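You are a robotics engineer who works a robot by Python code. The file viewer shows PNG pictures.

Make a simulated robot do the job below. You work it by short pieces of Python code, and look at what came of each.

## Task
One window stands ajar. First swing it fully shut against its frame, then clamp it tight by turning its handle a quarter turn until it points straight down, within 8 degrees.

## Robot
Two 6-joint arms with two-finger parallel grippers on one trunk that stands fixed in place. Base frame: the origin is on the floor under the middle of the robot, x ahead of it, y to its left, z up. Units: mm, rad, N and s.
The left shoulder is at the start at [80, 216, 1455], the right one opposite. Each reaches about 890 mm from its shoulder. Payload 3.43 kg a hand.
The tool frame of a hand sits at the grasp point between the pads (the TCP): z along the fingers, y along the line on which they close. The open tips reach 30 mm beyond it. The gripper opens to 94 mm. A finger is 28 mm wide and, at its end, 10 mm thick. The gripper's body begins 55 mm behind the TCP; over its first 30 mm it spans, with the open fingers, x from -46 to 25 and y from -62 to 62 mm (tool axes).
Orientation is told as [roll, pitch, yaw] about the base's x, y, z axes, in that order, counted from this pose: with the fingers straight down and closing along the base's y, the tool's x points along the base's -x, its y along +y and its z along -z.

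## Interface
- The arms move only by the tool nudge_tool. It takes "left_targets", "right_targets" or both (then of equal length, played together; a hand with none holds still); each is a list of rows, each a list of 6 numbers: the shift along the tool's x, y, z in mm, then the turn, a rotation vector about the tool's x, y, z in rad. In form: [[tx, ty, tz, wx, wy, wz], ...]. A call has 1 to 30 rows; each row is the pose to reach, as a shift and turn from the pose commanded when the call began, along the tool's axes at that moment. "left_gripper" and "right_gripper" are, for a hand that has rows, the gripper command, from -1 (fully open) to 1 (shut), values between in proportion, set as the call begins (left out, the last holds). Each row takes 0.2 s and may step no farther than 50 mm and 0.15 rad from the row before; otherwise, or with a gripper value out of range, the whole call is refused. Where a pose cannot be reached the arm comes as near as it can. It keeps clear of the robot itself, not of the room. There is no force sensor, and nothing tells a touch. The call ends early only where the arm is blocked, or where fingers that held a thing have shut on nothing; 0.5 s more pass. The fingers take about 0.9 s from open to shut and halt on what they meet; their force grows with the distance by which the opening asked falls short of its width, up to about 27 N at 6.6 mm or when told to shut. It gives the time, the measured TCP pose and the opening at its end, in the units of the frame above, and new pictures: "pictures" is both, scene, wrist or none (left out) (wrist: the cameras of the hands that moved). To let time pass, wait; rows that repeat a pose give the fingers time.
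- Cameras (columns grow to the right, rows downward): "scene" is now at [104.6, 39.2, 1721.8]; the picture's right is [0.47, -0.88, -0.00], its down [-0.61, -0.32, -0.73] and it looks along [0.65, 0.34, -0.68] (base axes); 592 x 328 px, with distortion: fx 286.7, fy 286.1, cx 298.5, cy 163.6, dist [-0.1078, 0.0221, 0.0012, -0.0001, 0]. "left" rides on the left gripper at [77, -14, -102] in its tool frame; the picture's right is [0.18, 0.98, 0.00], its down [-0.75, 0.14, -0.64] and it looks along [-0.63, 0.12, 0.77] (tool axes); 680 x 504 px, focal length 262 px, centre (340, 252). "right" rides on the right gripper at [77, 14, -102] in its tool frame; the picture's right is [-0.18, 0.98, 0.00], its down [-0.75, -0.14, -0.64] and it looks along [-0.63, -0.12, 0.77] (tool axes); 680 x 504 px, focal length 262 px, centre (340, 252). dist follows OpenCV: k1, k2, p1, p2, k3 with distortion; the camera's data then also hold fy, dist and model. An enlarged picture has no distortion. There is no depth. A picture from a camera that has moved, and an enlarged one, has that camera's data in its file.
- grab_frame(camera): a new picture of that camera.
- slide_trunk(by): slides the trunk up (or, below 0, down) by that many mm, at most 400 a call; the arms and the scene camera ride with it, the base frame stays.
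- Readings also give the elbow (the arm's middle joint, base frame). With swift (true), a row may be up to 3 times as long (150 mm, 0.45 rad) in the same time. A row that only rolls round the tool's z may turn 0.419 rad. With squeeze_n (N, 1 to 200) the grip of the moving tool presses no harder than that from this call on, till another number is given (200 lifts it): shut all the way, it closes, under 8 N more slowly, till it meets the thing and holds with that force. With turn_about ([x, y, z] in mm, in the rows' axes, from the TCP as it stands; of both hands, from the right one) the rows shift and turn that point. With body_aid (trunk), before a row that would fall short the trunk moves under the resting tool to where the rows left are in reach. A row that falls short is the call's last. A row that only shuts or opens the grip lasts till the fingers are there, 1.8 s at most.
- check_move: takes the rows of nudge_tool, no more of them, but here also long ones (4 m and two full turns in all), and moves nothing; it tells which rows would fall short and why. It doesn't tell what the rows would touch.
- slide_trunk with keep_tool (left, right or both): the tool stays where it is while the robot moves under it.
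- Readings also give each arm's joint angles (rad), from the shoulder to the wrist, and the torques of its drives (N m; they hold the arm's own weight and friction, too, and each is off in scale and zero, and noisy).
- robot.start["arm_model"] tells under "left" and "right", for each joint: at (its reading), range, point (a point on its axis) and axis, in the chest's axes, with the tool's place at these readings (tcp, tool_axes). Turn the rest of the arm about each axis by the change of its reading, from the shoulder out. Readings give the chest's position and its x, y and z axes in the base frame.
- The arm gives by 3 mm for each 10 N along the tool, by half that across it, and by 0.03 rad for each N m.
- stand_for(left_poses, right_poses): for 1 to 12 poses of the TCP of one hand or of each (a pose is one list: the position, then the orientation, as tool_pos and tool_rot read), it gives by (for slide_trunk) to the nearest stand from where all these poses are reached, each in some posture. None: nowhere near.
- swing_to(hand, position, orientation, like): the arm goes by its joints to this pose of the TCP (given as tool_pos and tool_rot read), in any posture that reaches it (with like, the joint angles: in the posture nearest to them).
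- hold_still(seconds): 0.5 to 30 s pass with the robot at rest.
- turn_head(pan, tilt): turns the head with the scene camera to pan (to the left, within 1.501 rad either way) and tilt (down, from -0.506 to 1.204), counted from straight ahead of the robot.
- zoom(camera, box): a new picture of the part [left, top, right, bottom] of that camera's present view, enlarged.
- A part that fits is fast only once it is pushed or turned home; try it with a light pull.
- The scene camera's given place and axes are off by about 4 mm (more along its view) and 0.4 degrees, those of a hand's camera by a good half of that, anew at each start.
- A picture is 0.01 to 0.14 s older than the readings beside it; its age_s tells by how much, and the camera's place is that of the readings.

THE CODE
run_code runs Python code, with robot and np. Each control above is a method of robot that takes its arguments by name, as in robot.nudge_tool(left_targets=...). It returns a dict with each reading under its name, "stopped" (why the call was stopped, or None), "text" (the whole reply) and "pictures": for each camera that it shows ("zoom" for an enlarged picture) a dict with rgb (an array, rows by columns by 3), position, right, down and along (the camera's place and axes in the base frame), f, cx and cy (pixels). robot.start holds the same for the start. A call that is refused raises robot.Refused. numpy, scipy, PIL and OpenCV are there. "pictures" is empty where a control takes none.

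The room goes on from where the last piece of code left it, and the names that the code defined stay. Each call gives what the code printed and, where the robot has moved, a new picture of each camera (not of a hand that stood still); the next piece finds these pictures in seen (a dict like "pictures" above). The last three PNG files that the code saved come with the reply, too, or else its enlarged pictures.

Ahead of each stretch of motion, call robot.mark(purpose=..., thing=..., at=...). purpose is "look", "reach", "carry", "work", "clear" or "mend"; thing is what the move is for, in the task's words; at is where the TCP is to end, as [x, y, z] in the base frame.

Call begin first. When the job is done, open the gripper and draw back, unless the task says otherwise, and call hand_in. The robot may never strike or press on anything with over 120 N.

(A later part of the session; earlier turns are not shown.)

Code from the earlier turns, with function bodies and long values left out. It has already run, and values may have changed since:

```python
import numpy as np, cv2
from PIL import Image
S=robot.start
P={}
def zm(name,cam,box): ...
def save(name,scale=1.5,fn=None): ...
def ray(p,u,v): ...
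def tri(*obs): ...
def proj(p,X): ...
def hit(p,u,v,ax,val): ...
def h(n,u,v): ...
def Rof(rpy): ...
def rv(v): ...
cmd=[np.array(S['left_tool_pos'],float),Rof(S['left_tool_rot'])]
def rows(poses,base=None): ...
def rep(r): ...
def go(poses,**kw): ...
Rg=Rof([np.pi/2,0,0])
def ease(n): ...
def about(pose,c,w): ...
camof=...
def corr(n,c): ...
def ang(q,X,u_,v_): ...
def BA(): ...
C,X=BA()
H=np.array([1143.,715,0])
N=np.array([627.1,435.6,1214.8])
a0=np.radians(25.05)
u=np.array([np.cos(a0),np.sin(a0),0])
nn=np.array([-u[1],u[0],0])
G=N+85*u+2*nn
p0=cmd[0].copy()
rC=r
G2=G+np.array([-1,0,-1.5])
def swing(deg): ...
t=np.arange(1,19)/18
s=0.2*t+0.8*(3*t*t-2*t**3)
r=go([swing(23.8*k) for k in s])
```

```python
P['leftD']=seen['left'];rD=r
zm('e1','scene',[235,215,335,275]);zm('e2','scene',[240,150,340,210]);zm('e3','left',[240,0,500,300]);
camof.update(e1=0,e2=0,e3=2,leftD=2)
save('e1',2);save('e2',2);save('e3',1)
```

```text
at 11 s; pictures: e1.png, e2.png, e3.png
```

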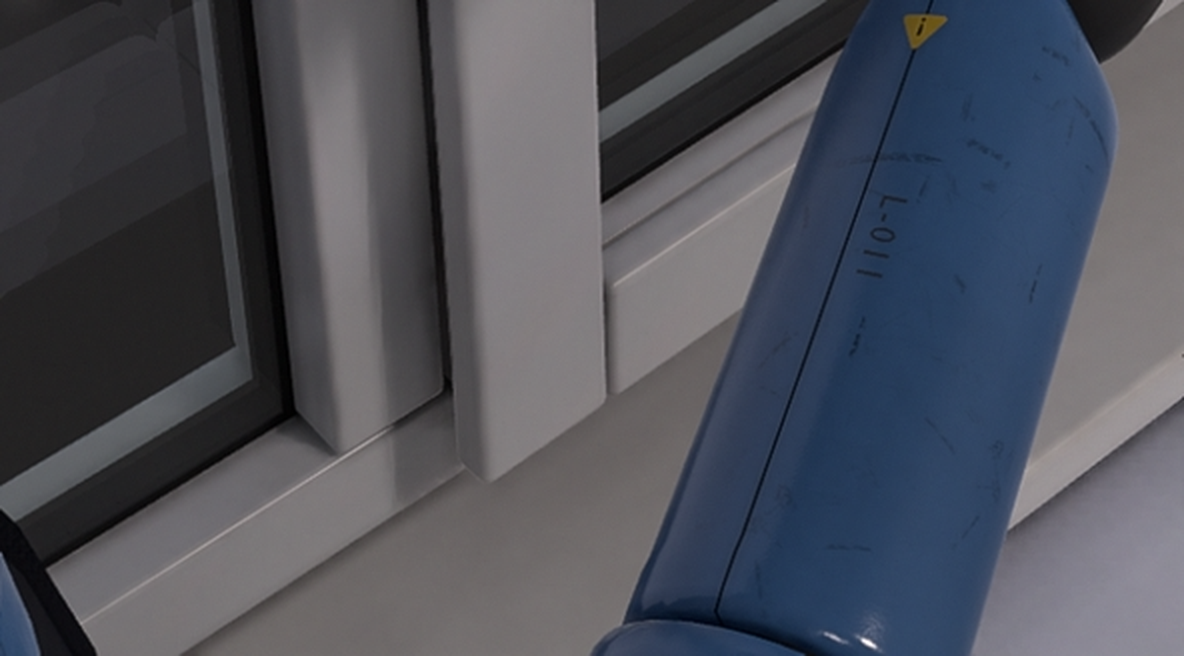

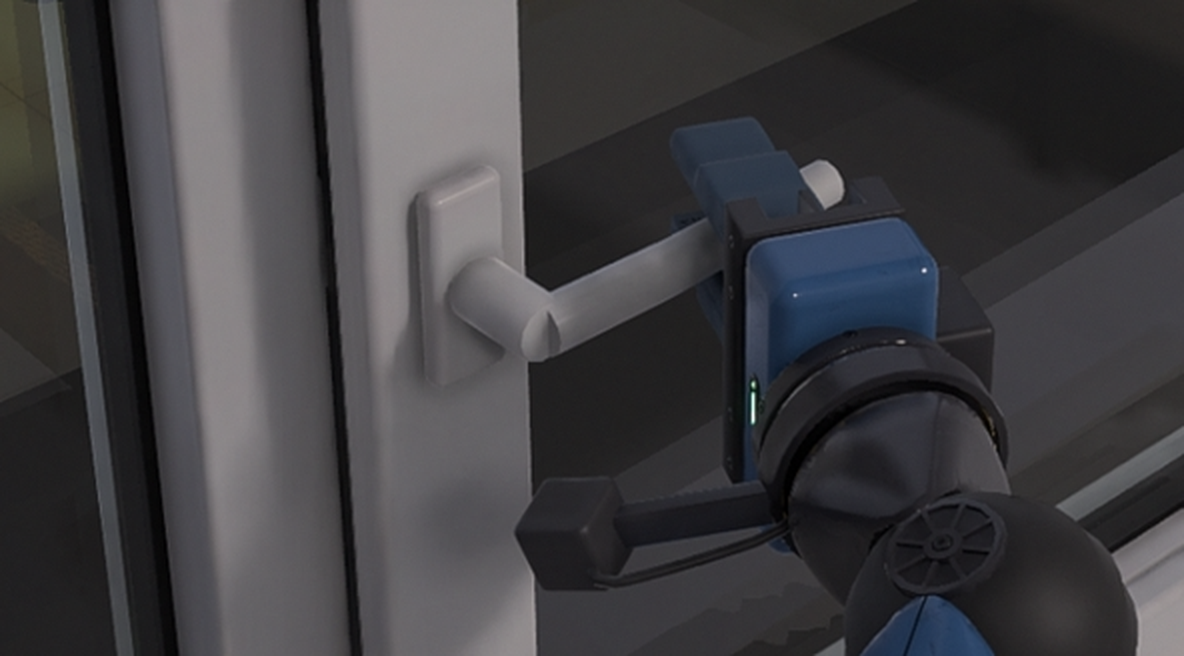

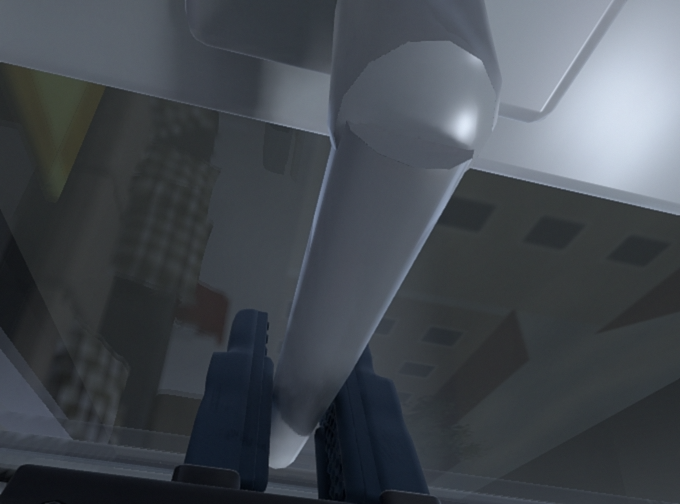

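```python
def sw2(deg,dx):
    p_,R_=swing(deg); return (p_+np.array([dx,0,0]),swing(min(deg,25.05))[1])
r=go([sw2(24.2,-2),sw2(24.7,-4),sw2(25.1,-5),sw2(25.4,-5.5)])
zm('f1','scene',[235,215,335,275]);zm('f2','scene',[240,150,340,210]);zm('f3','left',[240,0,500,300]);
camof.update(f1=0,f2=0,f3=2)
save('f1',2);save('f2',2);save('f3',1)
```

```text
stopped None t 12.5
pos [636.4, 684.0, 1212.7] cmd [ 635.7  685.8 1213.3] err [ 0.7 -1.8 -0.6] roterr [-0.002 -0.005  0.   ]
open 21.0 q [0.543, 0.581, 0.0, 1.236, -1.225, -0.635, -0.415] tau [1.28, 22.6, 0.26, 7.56, -0.9, 0.18, 0.03] chest [1.4, -0.1, 1454.5]
at 13 s; pictures: scene, left, f1.png, f2.png, f3.png
```

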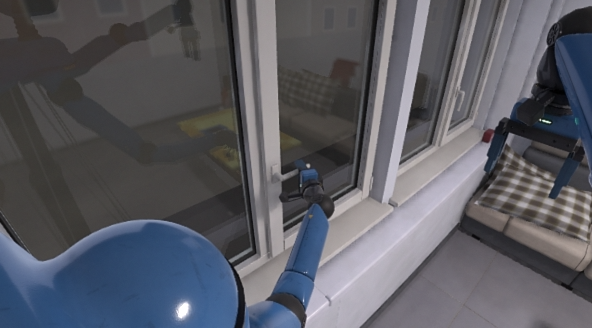

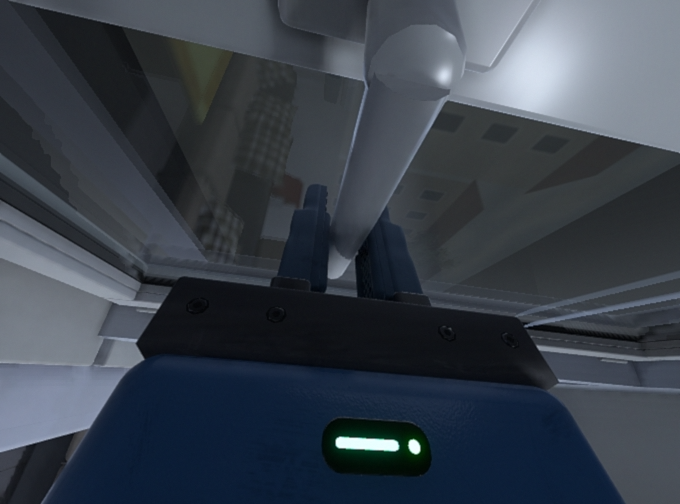

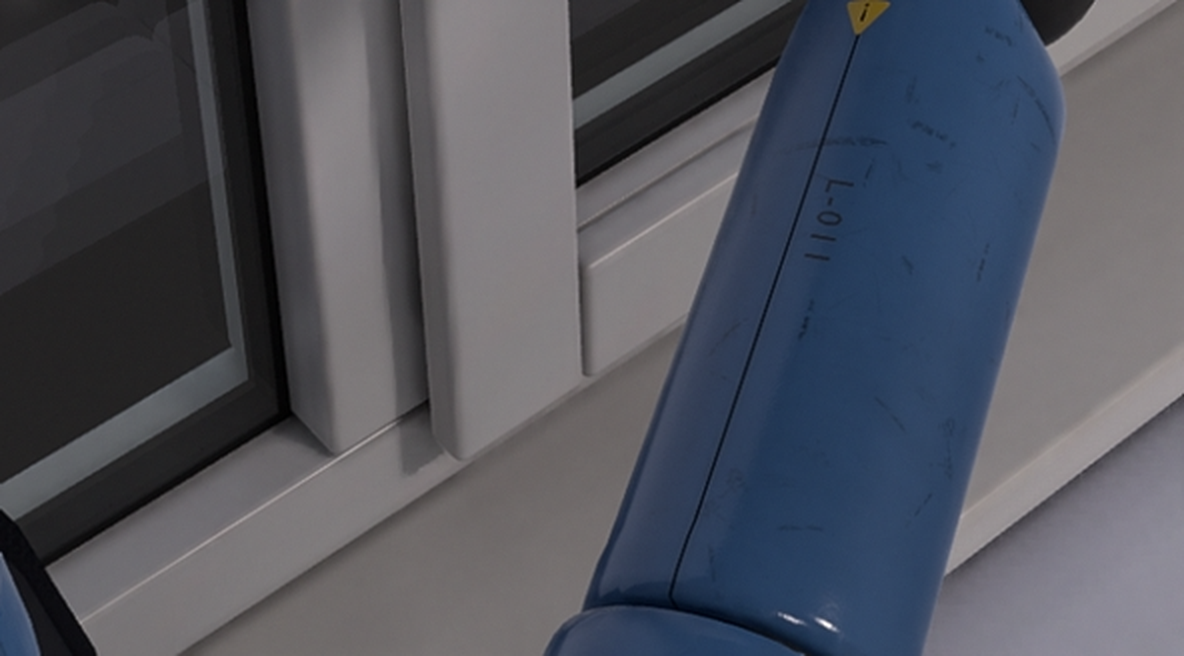

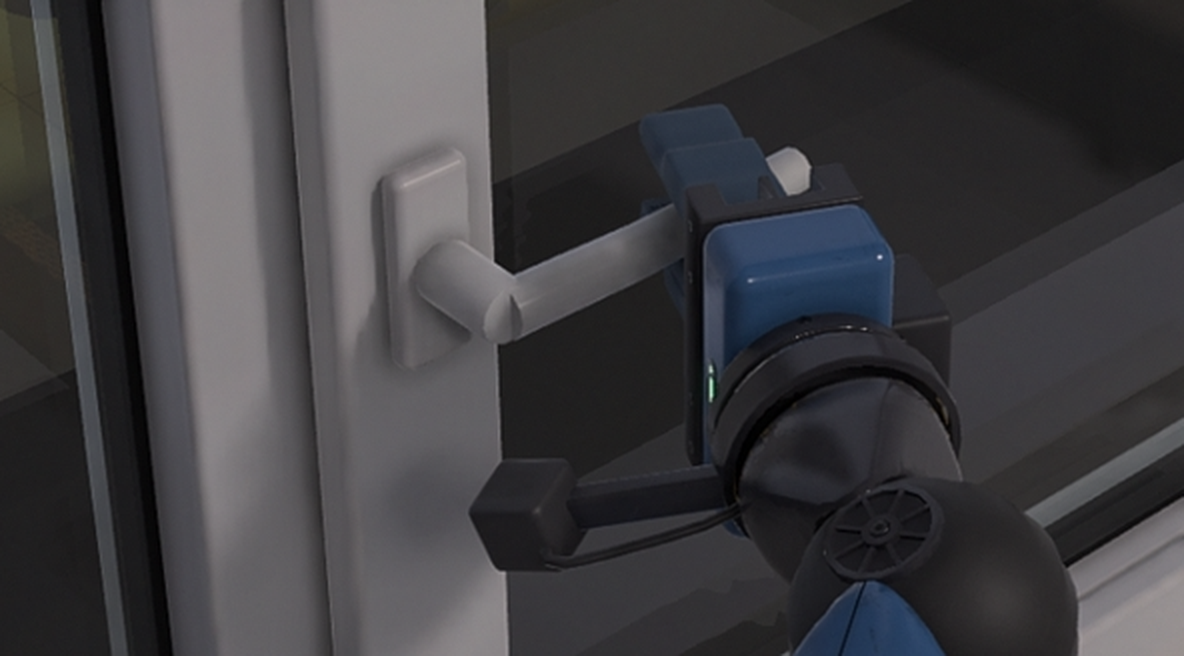

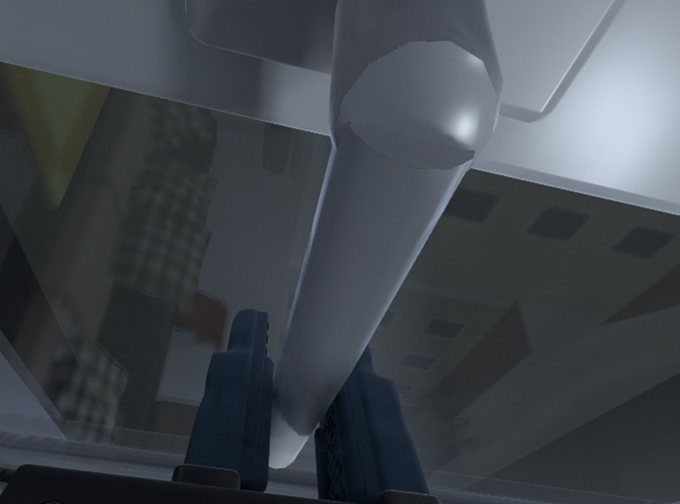

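```python
AM=S['arm_model']['left']
def FK(q):
    T=np.eye(3);t_=np.zeros(3);pts=[];axs=[]
    for i in range(7):
        a=np.array(AM['axis'][i]);c=np.array(AM['point'][i])
        pts.append(T@c+t_);axs.append(T@a)
        Q=rv(a*(q[i]-AM['at'][i]));t_=T@(c-Q@c)+t_;T=T@Q
    return np.array(pts),np.array(axs),T@np.array(AM['tcp'])+t_
def dF(r,r0):
    pts,axs,tcp=FK(r['left_joint angles']);J=np.cross(axs,(tcp-pts)/1000)
    dt=np.array(r['left_joint torques'])-np.array(r0['left_joint torques'])
    w=np.array([1,.6,0,1,3,3,3])
    return np.linalg.lstsq(J*w[:,None],dt*w,rcond=None)[0].round(1)
rE=r
p0,R1=cmd[0].copy(),cmd[1].copy()
robot.mark(purpose='work',thing='window',at=(p0+[0.5,6,0]).tolist())
r=go([(p0+np.array([0.5,6,0])*k,R1) for k in (0.5,1)])
print('force',dF(r,rE))
zm('g1','scene',[235,215,335,275]);zm('g3','left',[240,0,500,300]);
camof.update(g1=0,g3=2)
save('g1',2);save('g3',1)
```

```text
stopped None t 13.3
pos [635.5, 687.3, 1212.7] cmd [ 636.2  691.8 1213.3] err [-0.7 -4.5 -0.6] roterr [-0.004 -0.002  0.003]
open 21.0 q [0.55, 0.59, 0.0, 1.218, -1.232, -0.628, -0.405] tau [3.45, 24.11, 0.21, 8.1, -1.1, 0.24, 0.03] chest [0.3, -1.3, 1453.8]
force [1.8 5.2 1.3]
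at 13 s; pictures: scene, g1.png, g3.png
```

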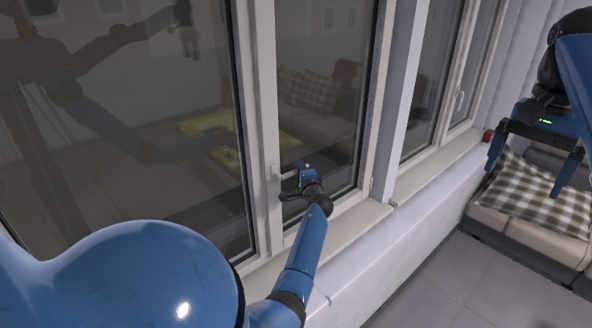

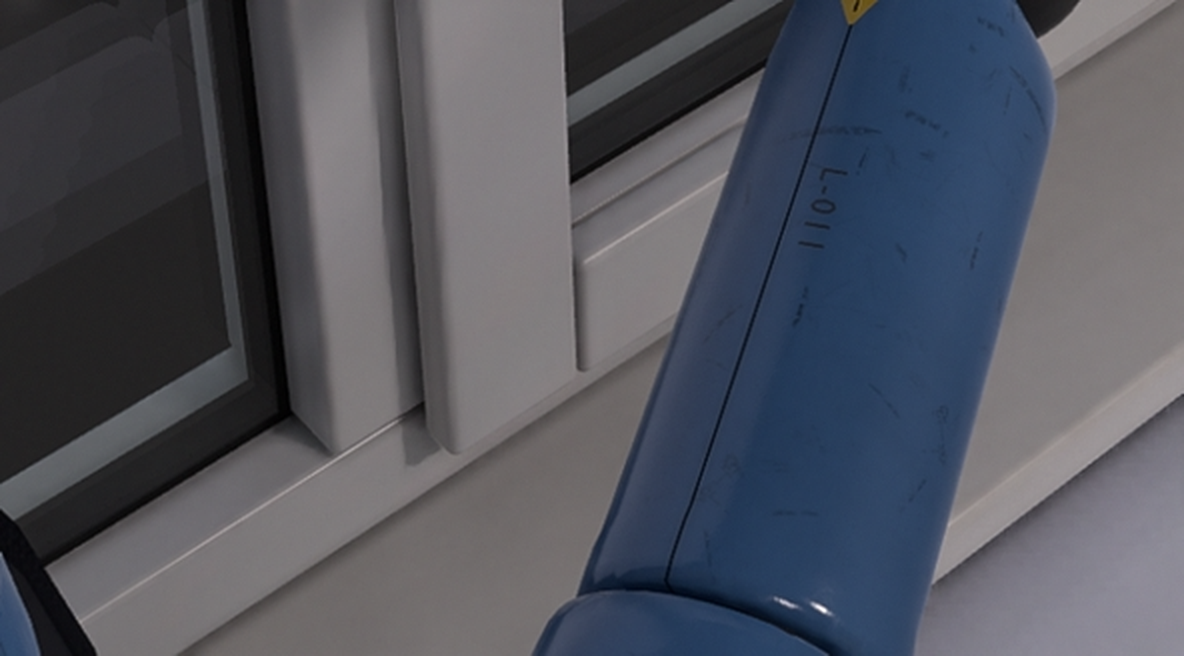

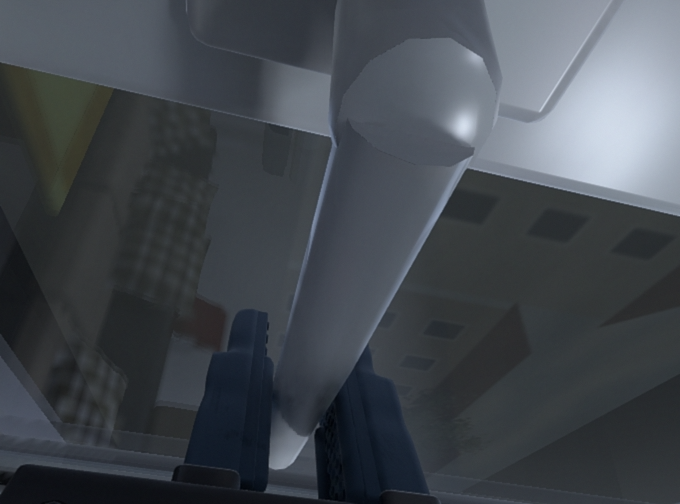

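```python
rF=r
p0=cmd[0].copy()
robot.mark(purpose='work',thing='window',at=(p0+[0,7,0]).tolist())
r=go([(p0+np.array([0,7,0])*k,R1) for k in (0.5,1)])
print('force',dF(r,rE))
zm('h1','scene',[235,215,335,275]);zm('h2','scene',[240,150,340,210]);zm('h3','left',[240,0,500,300]);
camof.update(h1=0,h2=0,h3=2)
save('h1',2);save('h2',2);save('h3',1)
```

```text
stopped None t 14.2
pos [635.6, 687.3, 1212.7] cmd [ 636.2  698.8 1213.3] err [ -0.6 -11.5  -0.6] roterr [-0.002 -0.005 -0.001]
open 21.0 q [0.553, 0.593, 0.0, 1.208, -1.23, -0.62, -0.403] tau [8.91, 27.97, -0.46, 8.39, -1.37, 0.11, -0.06] chest [-0.5, -4.5, 1455.6]
force [ 6.8 19.3  2.8]
at 14 s; pictures: scene, h1.png, h2.png, h3.png
```

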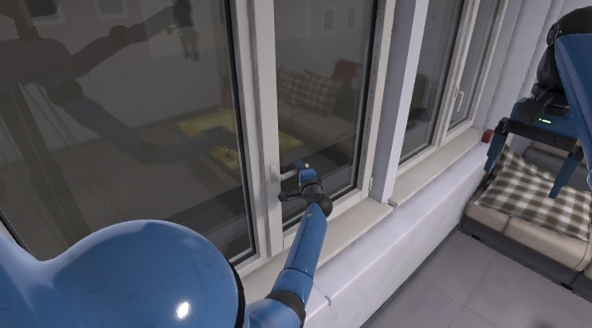

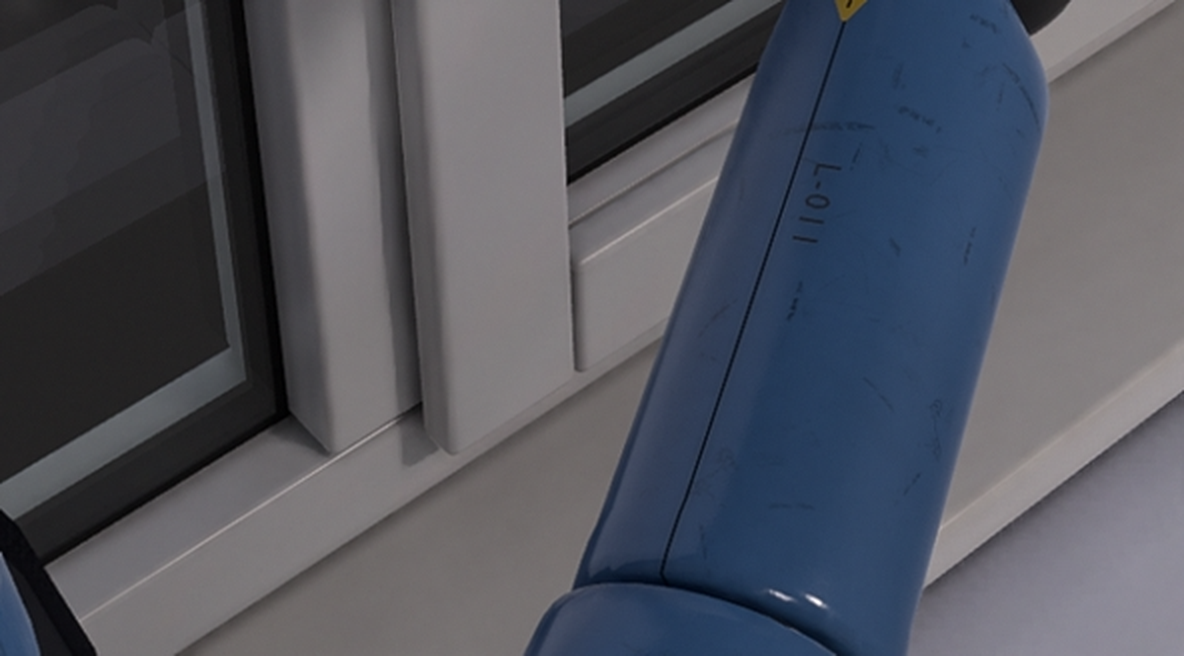

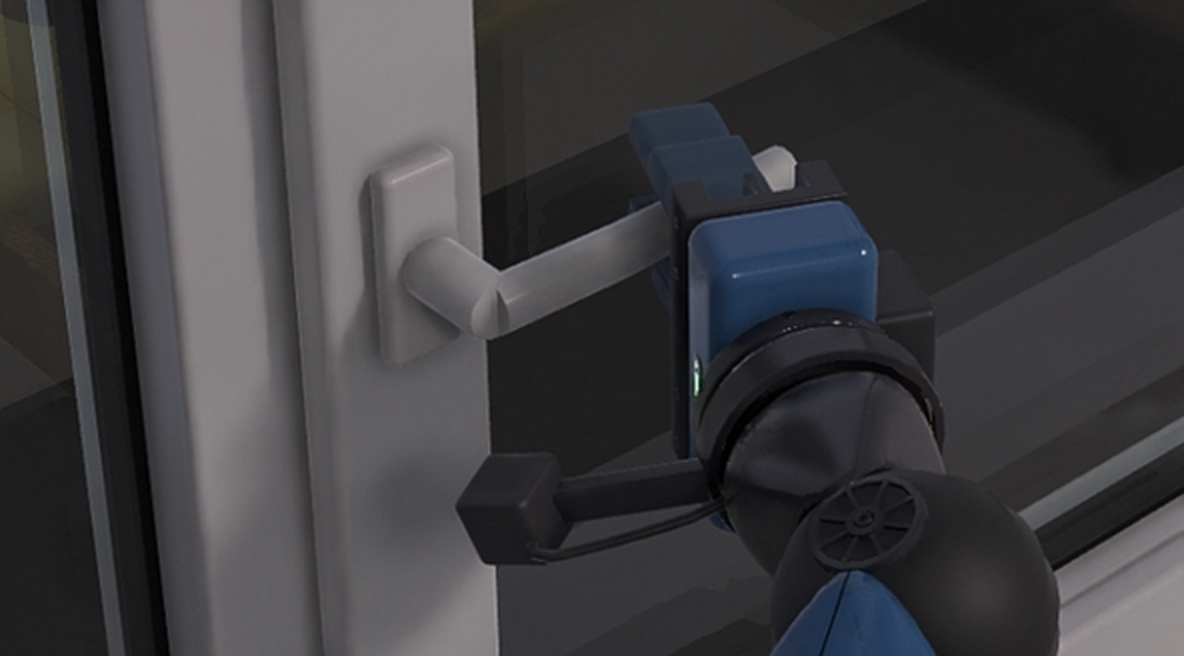

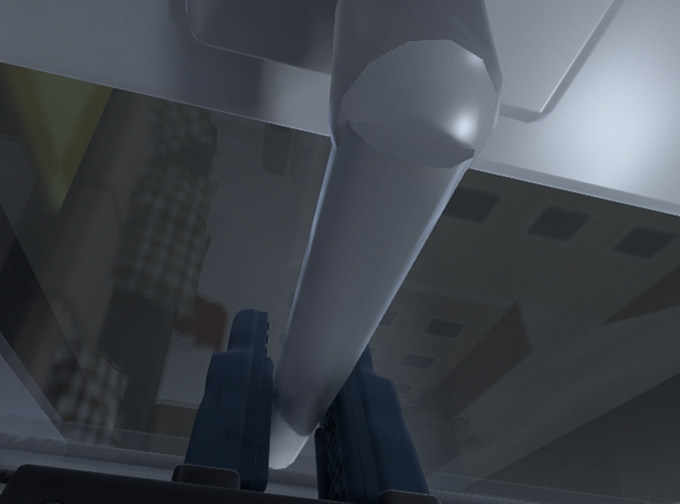

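```python
rG=r
print(tri((corr('h3',C),412,128),(corr('h2',C),495/2,312/2)))
RC=Rof(rC['left_tool_rot']);loc=RC.T@(N-np.array(rC['left_tool_pos']))
print(loc, np.array(r['left_tool_pos'])+Rof(r['left_tool_rot'])@loc)
print(tri((corr('d1',C),408,124),(corr('d3',C),481,151),(corr('d2',C),220,193)))
print(tri((corr('d1',C),408,124),(corr('d3',C),481,151)))
```

```text
(array([ 553.2,  683. , 1214.8]), [0.6, 0.6])
[ 74.179   0.547 -38.152] [ 552.241  684.211 1212.868]
(array([ 627.1,  434.4, 1215.1]), [0.2, 0.7, 0.6])
(array([ 626.9,  433.9, 1214.8]), [0.3, 0.3])
at 14 s; pictures: none, as the robot has not moved
```

```python
A=np.array([552.7,684,1213.8]); T0=np.array([635.8,0,1213.0])
def turn(deg,y):
    return about((np.array([T0[0],y,T0[2]]),R1),A,[0,np.radians(deg),0])
robot.mark(purpose='work',thing='window handle',at=turn(90,688)[0].tolist())
r=go([turn(d,y) for d,y in ((2,698),(6,697),(11,696),(16,695),(20,695))])
print('force',dF(r,rE))
```

```text
stopped None t 15.6
pos [634.5, 688.0, 1203.8] cmd [ 630.5  695.  1184.6] err [ 4.  -7.  19.2] roterr [ 0.015 -0.045 -0.013]
open 26.1 q [0.555, 0.604, 0.0, 1.232, -1.028, -0.693, -0.871] tau [6.53, 1.35, 0.58, -6.02, 0.71, -3.91, -0.56] chest [-1.5, -5.7, 1454.7]
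force [ -7.7   3.  -26. ]
at 16 s; pictures: scene, left
```

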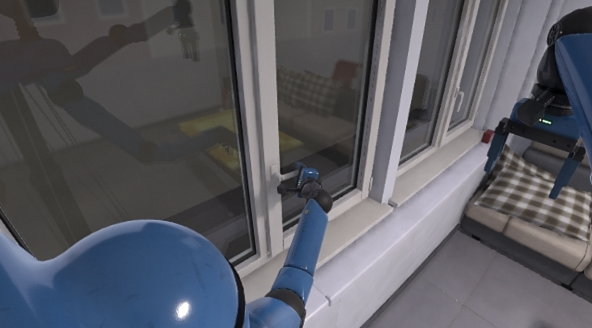

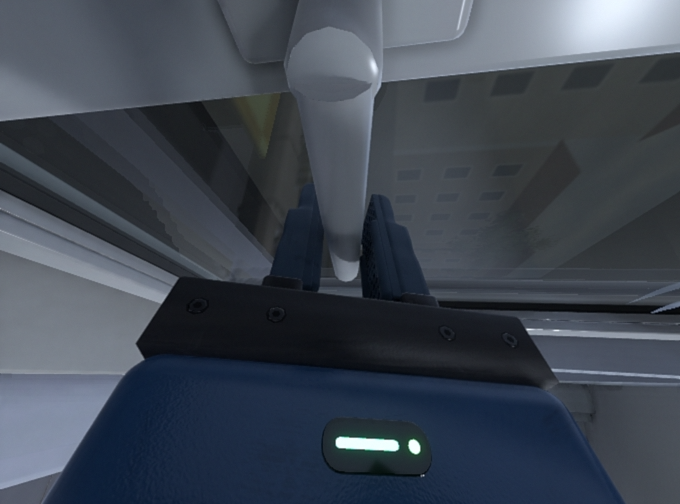

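```python
rH=r
def wrench(r,r0):
    pts,axs,tcp=FK(r['left_joint angles']);J=np.c_[np.cross(axs,(tcp-pts)/1000),axs]
    dt=np.array(r['left_joint torques'])-np.array(r0['left_joint torques'])
    i=[0,1,3,4,5,6]
    return np.linalg.solve(J[i],dt[i]).round(2)
print(wrench(rH,rE),wrench(rG,rE))
zm('i1','scene',[235,215,335,275]);zm('i2','scene',[240,150,340,210]);zm('i3','left',[200,0,500,300]);
camof.update(i1=0,i2=0,i3=2)
save('i1',2);save('i2',2);save('i3',1)
```

```text
[ -6.06   4.16 -28.97   1.08   0.16   0.06] [ 4.86 18.56  2.8   0.05  0.07 -0.38]
at 16 s; pictures: i1.png, i2.png, i3.png
```

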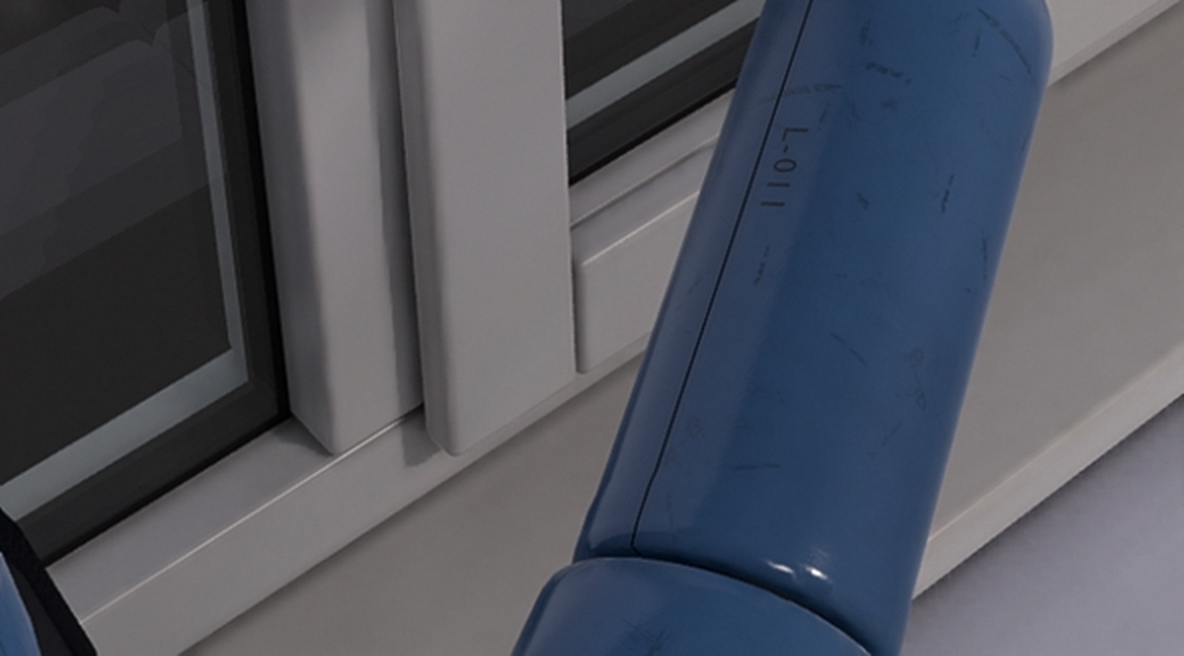

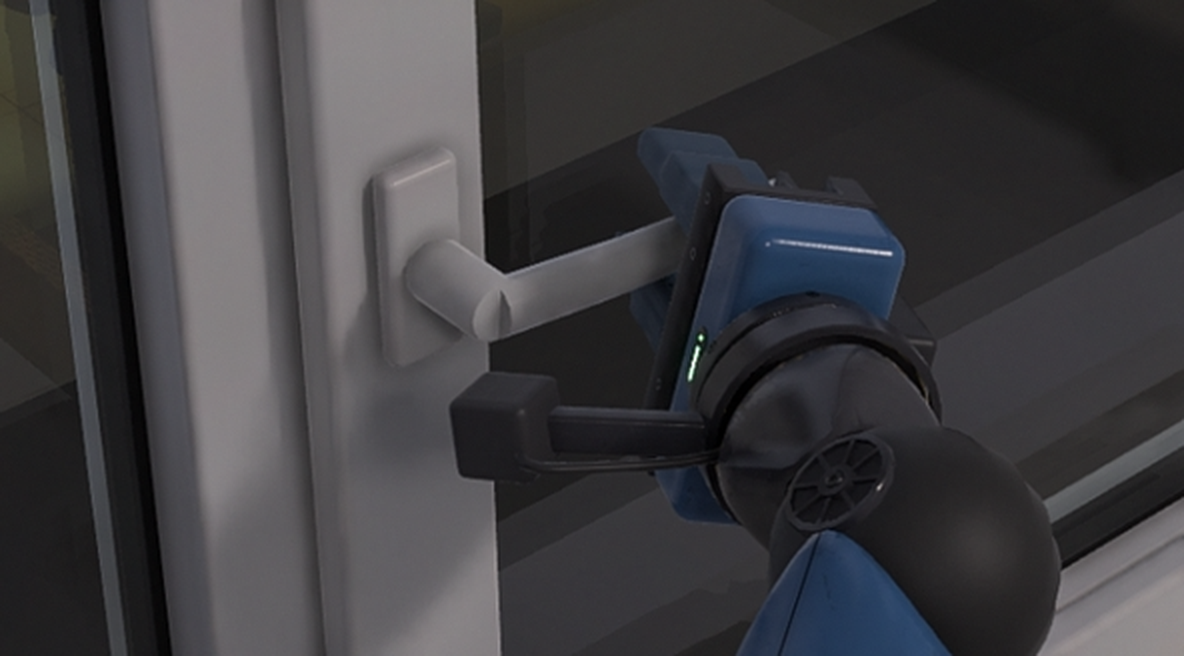

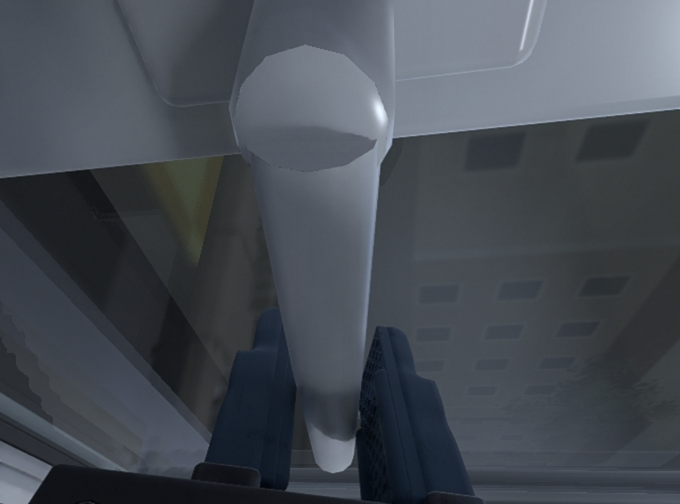

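```python
zm('j1','scene',[310,175,400,225]);zm('j2','scene',[255,225,325,265]);zm('j3','scene',[390,90,490,170]);
camof.update(j1=0,j2=0,j3=0)
def save2(name,scale=2,gain=1.6,off=-40):
    im=cv2.resize(P[name]['rgb'],None,fx=scale,fy=scale,interpolation=cv2.INTER_CUBIC).astype(float)*gain+off
    Image.fromarray(im.clip(0,255).astype(np.uint8)).save(name+'.png')
for n in ('j1','j2','j3'): save2(n,2,2.0,-90)
```

```text
at 16 s; pictures: j1.png, j2.png, j3.png
```

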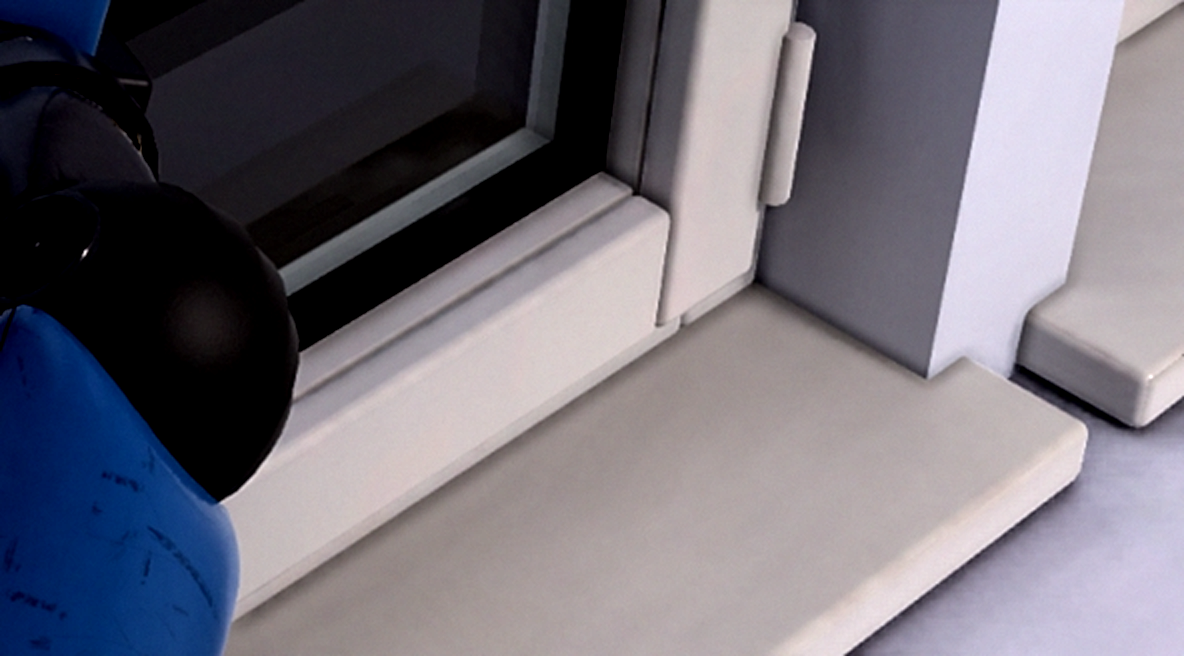

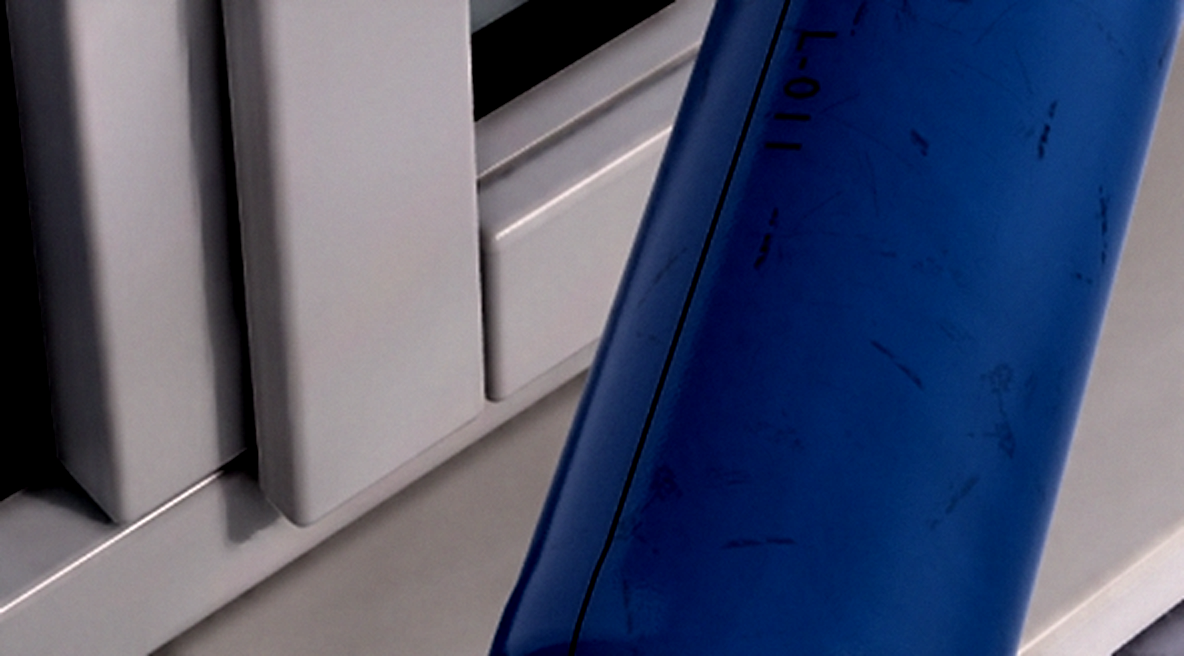

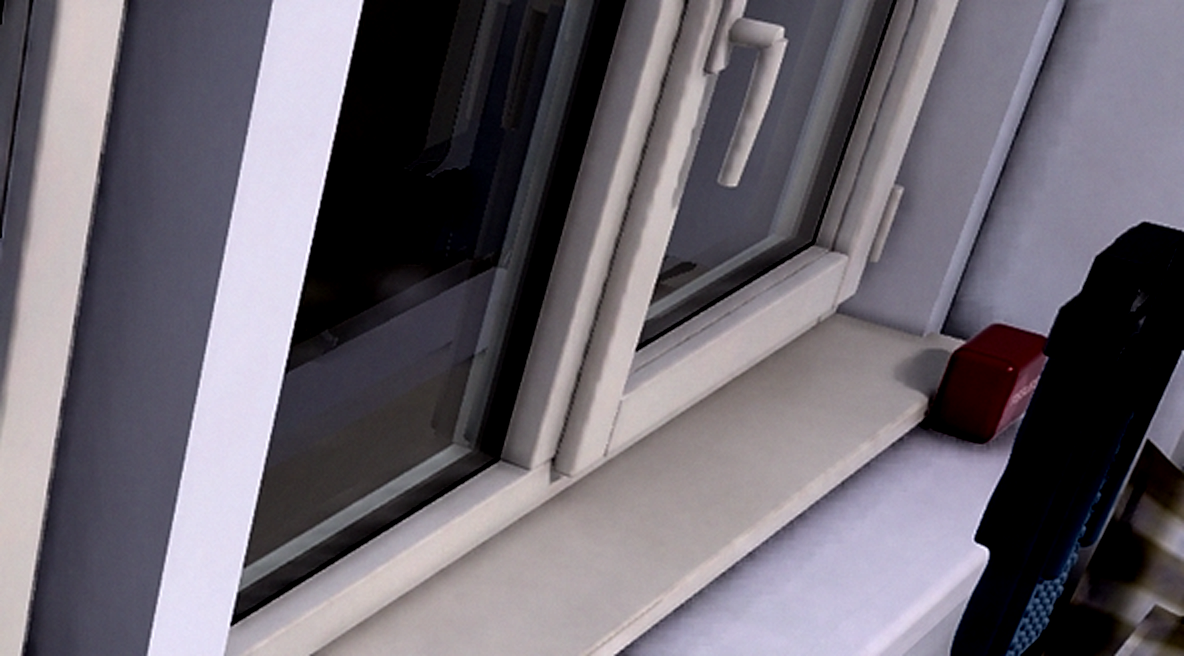

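```python
from scipy.ndimage import map_coordinates, gaussian_filter1d
def prof(n,x0,x1,z,ys):
    q=corr(n,C);g=P[n]['rgb'].astype(float).mean(2);out=[]
    for y in ys:
        uv=np.array([proj(q,[x,y,z]) for x in np.linspace(x0,x1,30)])
        out.append(map_coordinates(g,[uv[:,1],uv[:,0]],order=1,cval=np.nan).mean())
    return np.array(out)
ys=np.arange(700,760,0.25)
import matplotlib; matplotlib.use('Agg'); import matplotlib.pyplot as plt
fig,ax=plt.subplots(2,1,figsize=(11,8))
for n,x0,x1 in [('j2',475,500),('j2',525,565),('j2',585,605),('j1',840,880),('j1',920,960),('j1',1020,1060)]:
    ax[0].plot(ys,prof(n,x0,x1,825,ys),label=f'{n} {x0}')
ys2=np.arange(725,775,.25)
for n,x0,x1 in [('j2',595,640),('j1',890,920),('j1',950,980),('j1',1020,1060)]:
    ax[1].plot(ys2,prof(n,x0,x1,883,ys2),label=f'{n} {x0}')
for a in ax: a.legend();a.grid()
plt.savefig('prof.png')
```

```text
Traceback (most recent call last):
  File "code23", line 9, in <module>
    import matplotlib; matplotlib.use('Agg'); import matplotlib.pyplot as plt
    ^^^^^^^^^^^^^^^^^
ModuleNotFoundError: No module named 'matplotlib'
at 16 s; pictures: none, as the robot has not moved
```

```python
def edges(n,x0,x1,z,ys,k=4):
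    p_=prof(n,x0,x1,z,ys);d=gaussian_filter1d(np.nan_to_num(p_,nan=np.nanmean(p_)),2,order=1)
    from scipy.signal import find_peaks
    i,_=find_peaks(abs(d));i=sorted(i[np.argsort(-abs(d[i]))[:k]])
    print(n,x0,x1,[(float(ys[j]),round(float(d[j]),1)) for j in i])
ys=np.arange(710,735,0.25)
for a in [('j2',475,500),('j2',525,565),('j2',585,605),('j1',850,880),('j1',920,960),('j1',1020,1060)]: edges(*a,825,ys,3)
for a in [('j2',595,640),('j1',890,920),('j1',950,980),('j1',1020,1060)]: edges(*a,883,np.arange(735,775,.25),3)
for a in [('i1',380,410),('i1',430,460)]: edges(*a,883,np.arange(700,775,.25),3)
```

```text
j2 475 500 [(713.25, -4.4), (717.75, 6.0), (730.75, -0.1)]
j2 525 565 [(712.75, -1.1), (717.5, 4.7), (724.0, 1.7)]
j2 585 605 [(714.5, -0.7), (717.5, 4.7), (724.0, 1.5)]
j1 850 880 [(711.5, -0.9), (717.0, 5.3), (723.75, 1.3)]
j1 920 960 [(711.75, -0.9), (717.0, 5.5), (723.25, 1.0)]
j1 1020 1060 [(711.25, -0.9), (716.75, 5.5), (723.25, 1.2)]
j2 595 640 [(738.5, -2.9), (742.25, 5.7), (759.0, -8.0)]
j1 890 920 [(739.0, -2.3), (742.0, 3.4), (758.75, -4.3)]
j1 950 980 [(738.25, -2.4), (742.0, 3.3), (758.75, -10.6)]
j1 1020 1060 [(738.25, -2.3), (741.75, 3.1), (758.75, -10.5)]
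i1 380 410 [(709.5, -4.5), (735.75, -9.4), (759.75, 7.6)]
i1 430 460 [(709.25, -5.7), (735.5, -7.7), (759.75, 5.6)]
at 16 s; pictures: none, as the robot has not moved
```

```python
def turn2(deg,y,lead,rl=0):
    p_,_=turn(deg,y);a=np.radians(deg)
    return (p_+lead*np.array([-np.sin(a),0,-np.cos(a)]),turn(deg+rl,y)[1])
tg=turn2(14,697,20,6);p0,Ra=cmd[0].copy(),cmd[1].copy()
print(tg[0]-p0)
robot.mark(purpose='work',thing='window handle',at=turn(90,688)[0].tolist())
r=go([(p0+(tg[0]-p0)*k,Ra) for k in (0.3,0.7,1)])
print(wrench(r,rE))
zm('k2','scene',[240,150,340,210]);camof.update(k2=0);save('k2',2)
```

```text
[ -2.215   2.    -11.112]
stopped None t 16.5
pos [633.3, 687.2, 1195.0] cmd [ 628.3  697.  1173.5] err [ 5.  -9.8 21.5] roterr [ 0.018 -0.038 -0.02 ]
open 23.0 q [0.56, 0.599, 0.0, 1.211, -1.047, -0.672, -0.85] tau [9.74, 0.04, 0.14, -6.44, 0.88, -4.59, -0.33] chest [-2.0, -6.3, 1455.4]
[-10.85   6.52 -29.64   0.74   0.01  -0.34]
at 17 s; pictures: scene, left, k2.png
```

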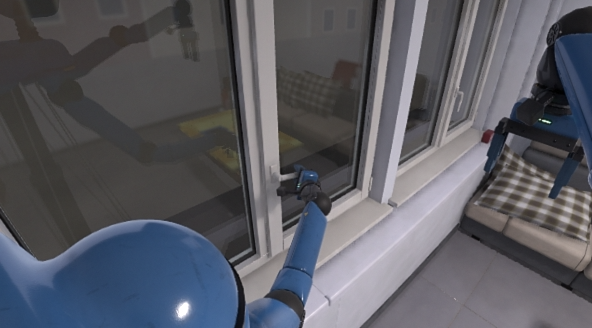

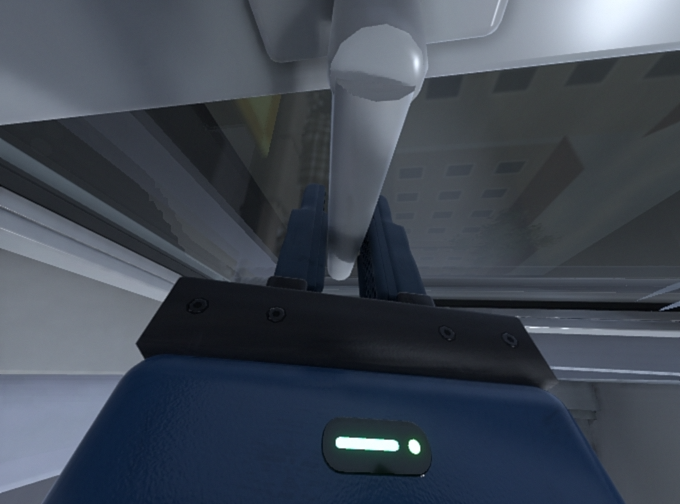

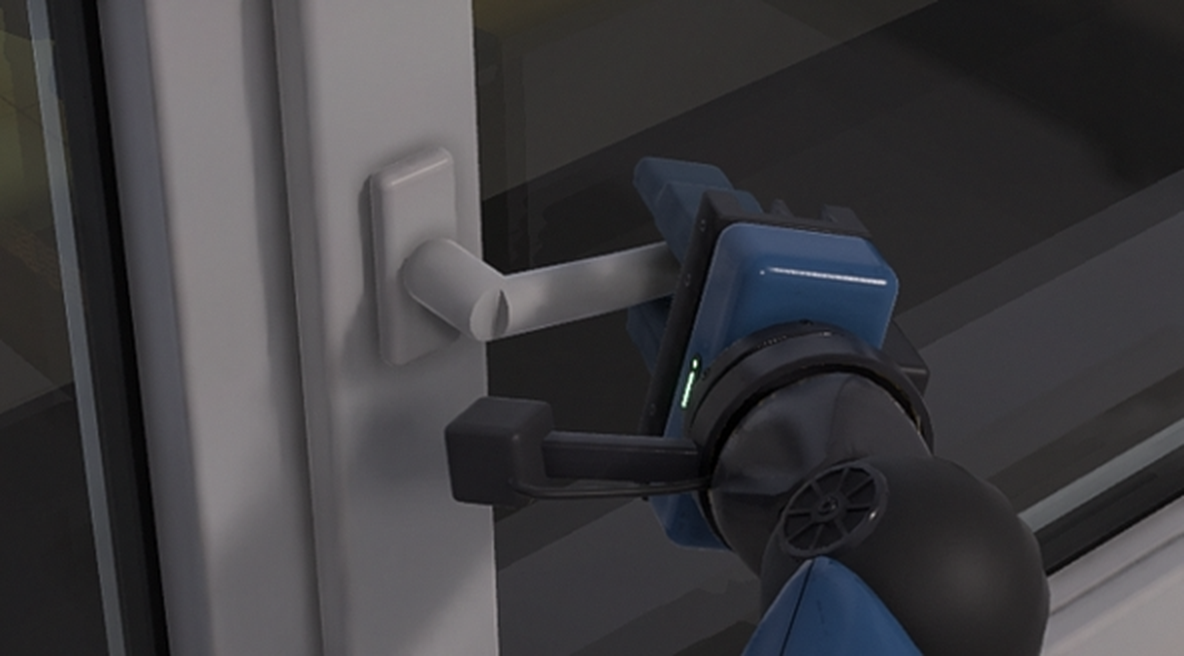

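```python
degs=[16,20,25,30,35,40,45,50,55,60,65,69,72]
r=go([turn2(d,np.interp(d,[14,72],[697,693]),20,np.interp(d,[14,30],[6,2])) for d in degs])
def lever(r):
    d=np.array(r['left_tool_pos'])-A;return np.degrees(np.arctan2(-d[2],d[0])),np.hypot(d[0],d[2])
print(wrench(r,rE),lever(r))
zm('m2','scene',[235,155,345,230]);camof.update(m2=0);save('m2',2)
```

```text
stopped None t 19.6
pos [578.7, 686.7, 1134.9] cmd [ 558.6  693.  1128.3] err [20.1 -6.3  6.6] roterr [ 0.003 -0.011 -0.023]
open 21.3 q [0.559, 0.576, 0.0, 1.264, -0.901, -1.08, -1.847] tau [17.34, 6.68, 0.08, 2.34, -3.14, -6.15, 0.14] chest [8.3, -0.9, 1453.9]
[-33.58   0.42 -11.74   1.13  -0.33  -0.07] (np.float64(71.76134352506205), np.float64(83.07352165401427))
at 20 s; pictures: scene, right, left, m2.png
```

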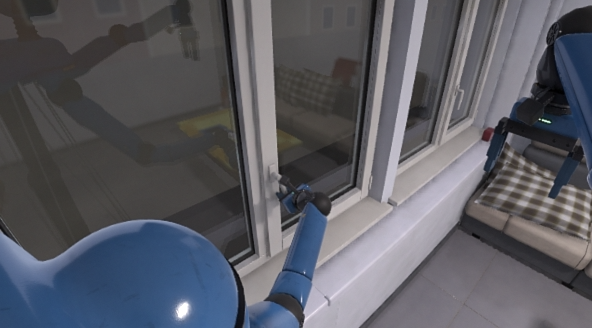

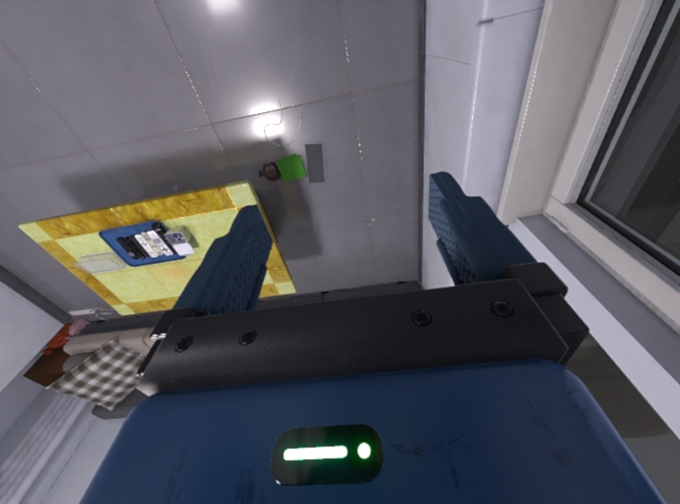

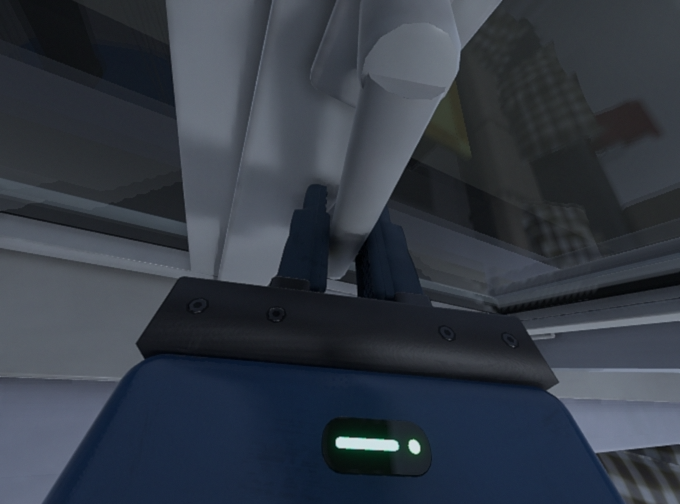

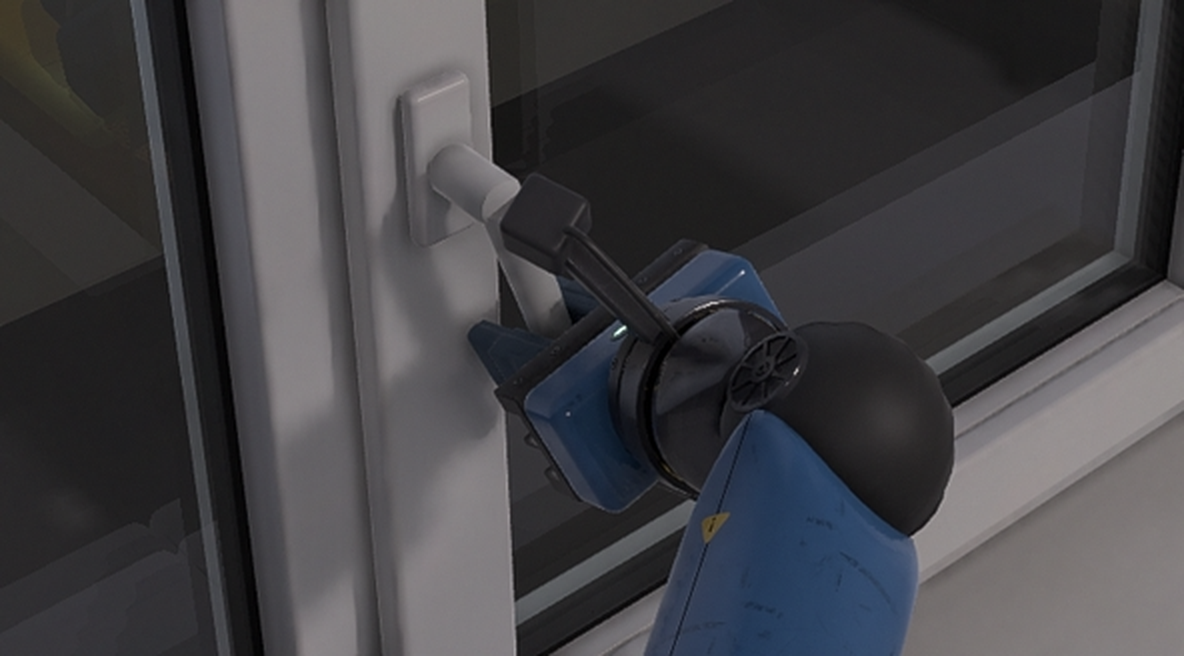

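```python
r=go([turn2(d,np.interp(d,[72,90],[693,691]),np.interp(d,[72,90],[20,22]),np.interp(d,[72,90],[2,0.7])) for d in (75,79,83,87,89,90)])
print(wrench(r,rE),lever(r))
zm('n2','scene',[235,155,345,230]);camof.update(n2=0);save('n2',2)
```

```text
stopped None t 21.1
pos [554.8, 688.3, 1131.8] cmd [ 529.9  691.  1130.7] err [24.9 -2.7  1.1] roterr [ 0.004 -0.005 -0.022]
open 21.2 q [0.559, 0.565, 0.0, 1.292, -0.951, -1.204, -2.103] tau [19.81, 8.73, 0.4, 4.89, -4.81, -7.01, 0.25] chest [11.5, -0.0, 1455.4]
[-40.01  -1.36  -5.68   1.24  -0.15   0.24] (np.float64(88.53298972277229), np.float64(82.0268858362915))
at 21 s; pictures: scene, right, left, n2.png
```

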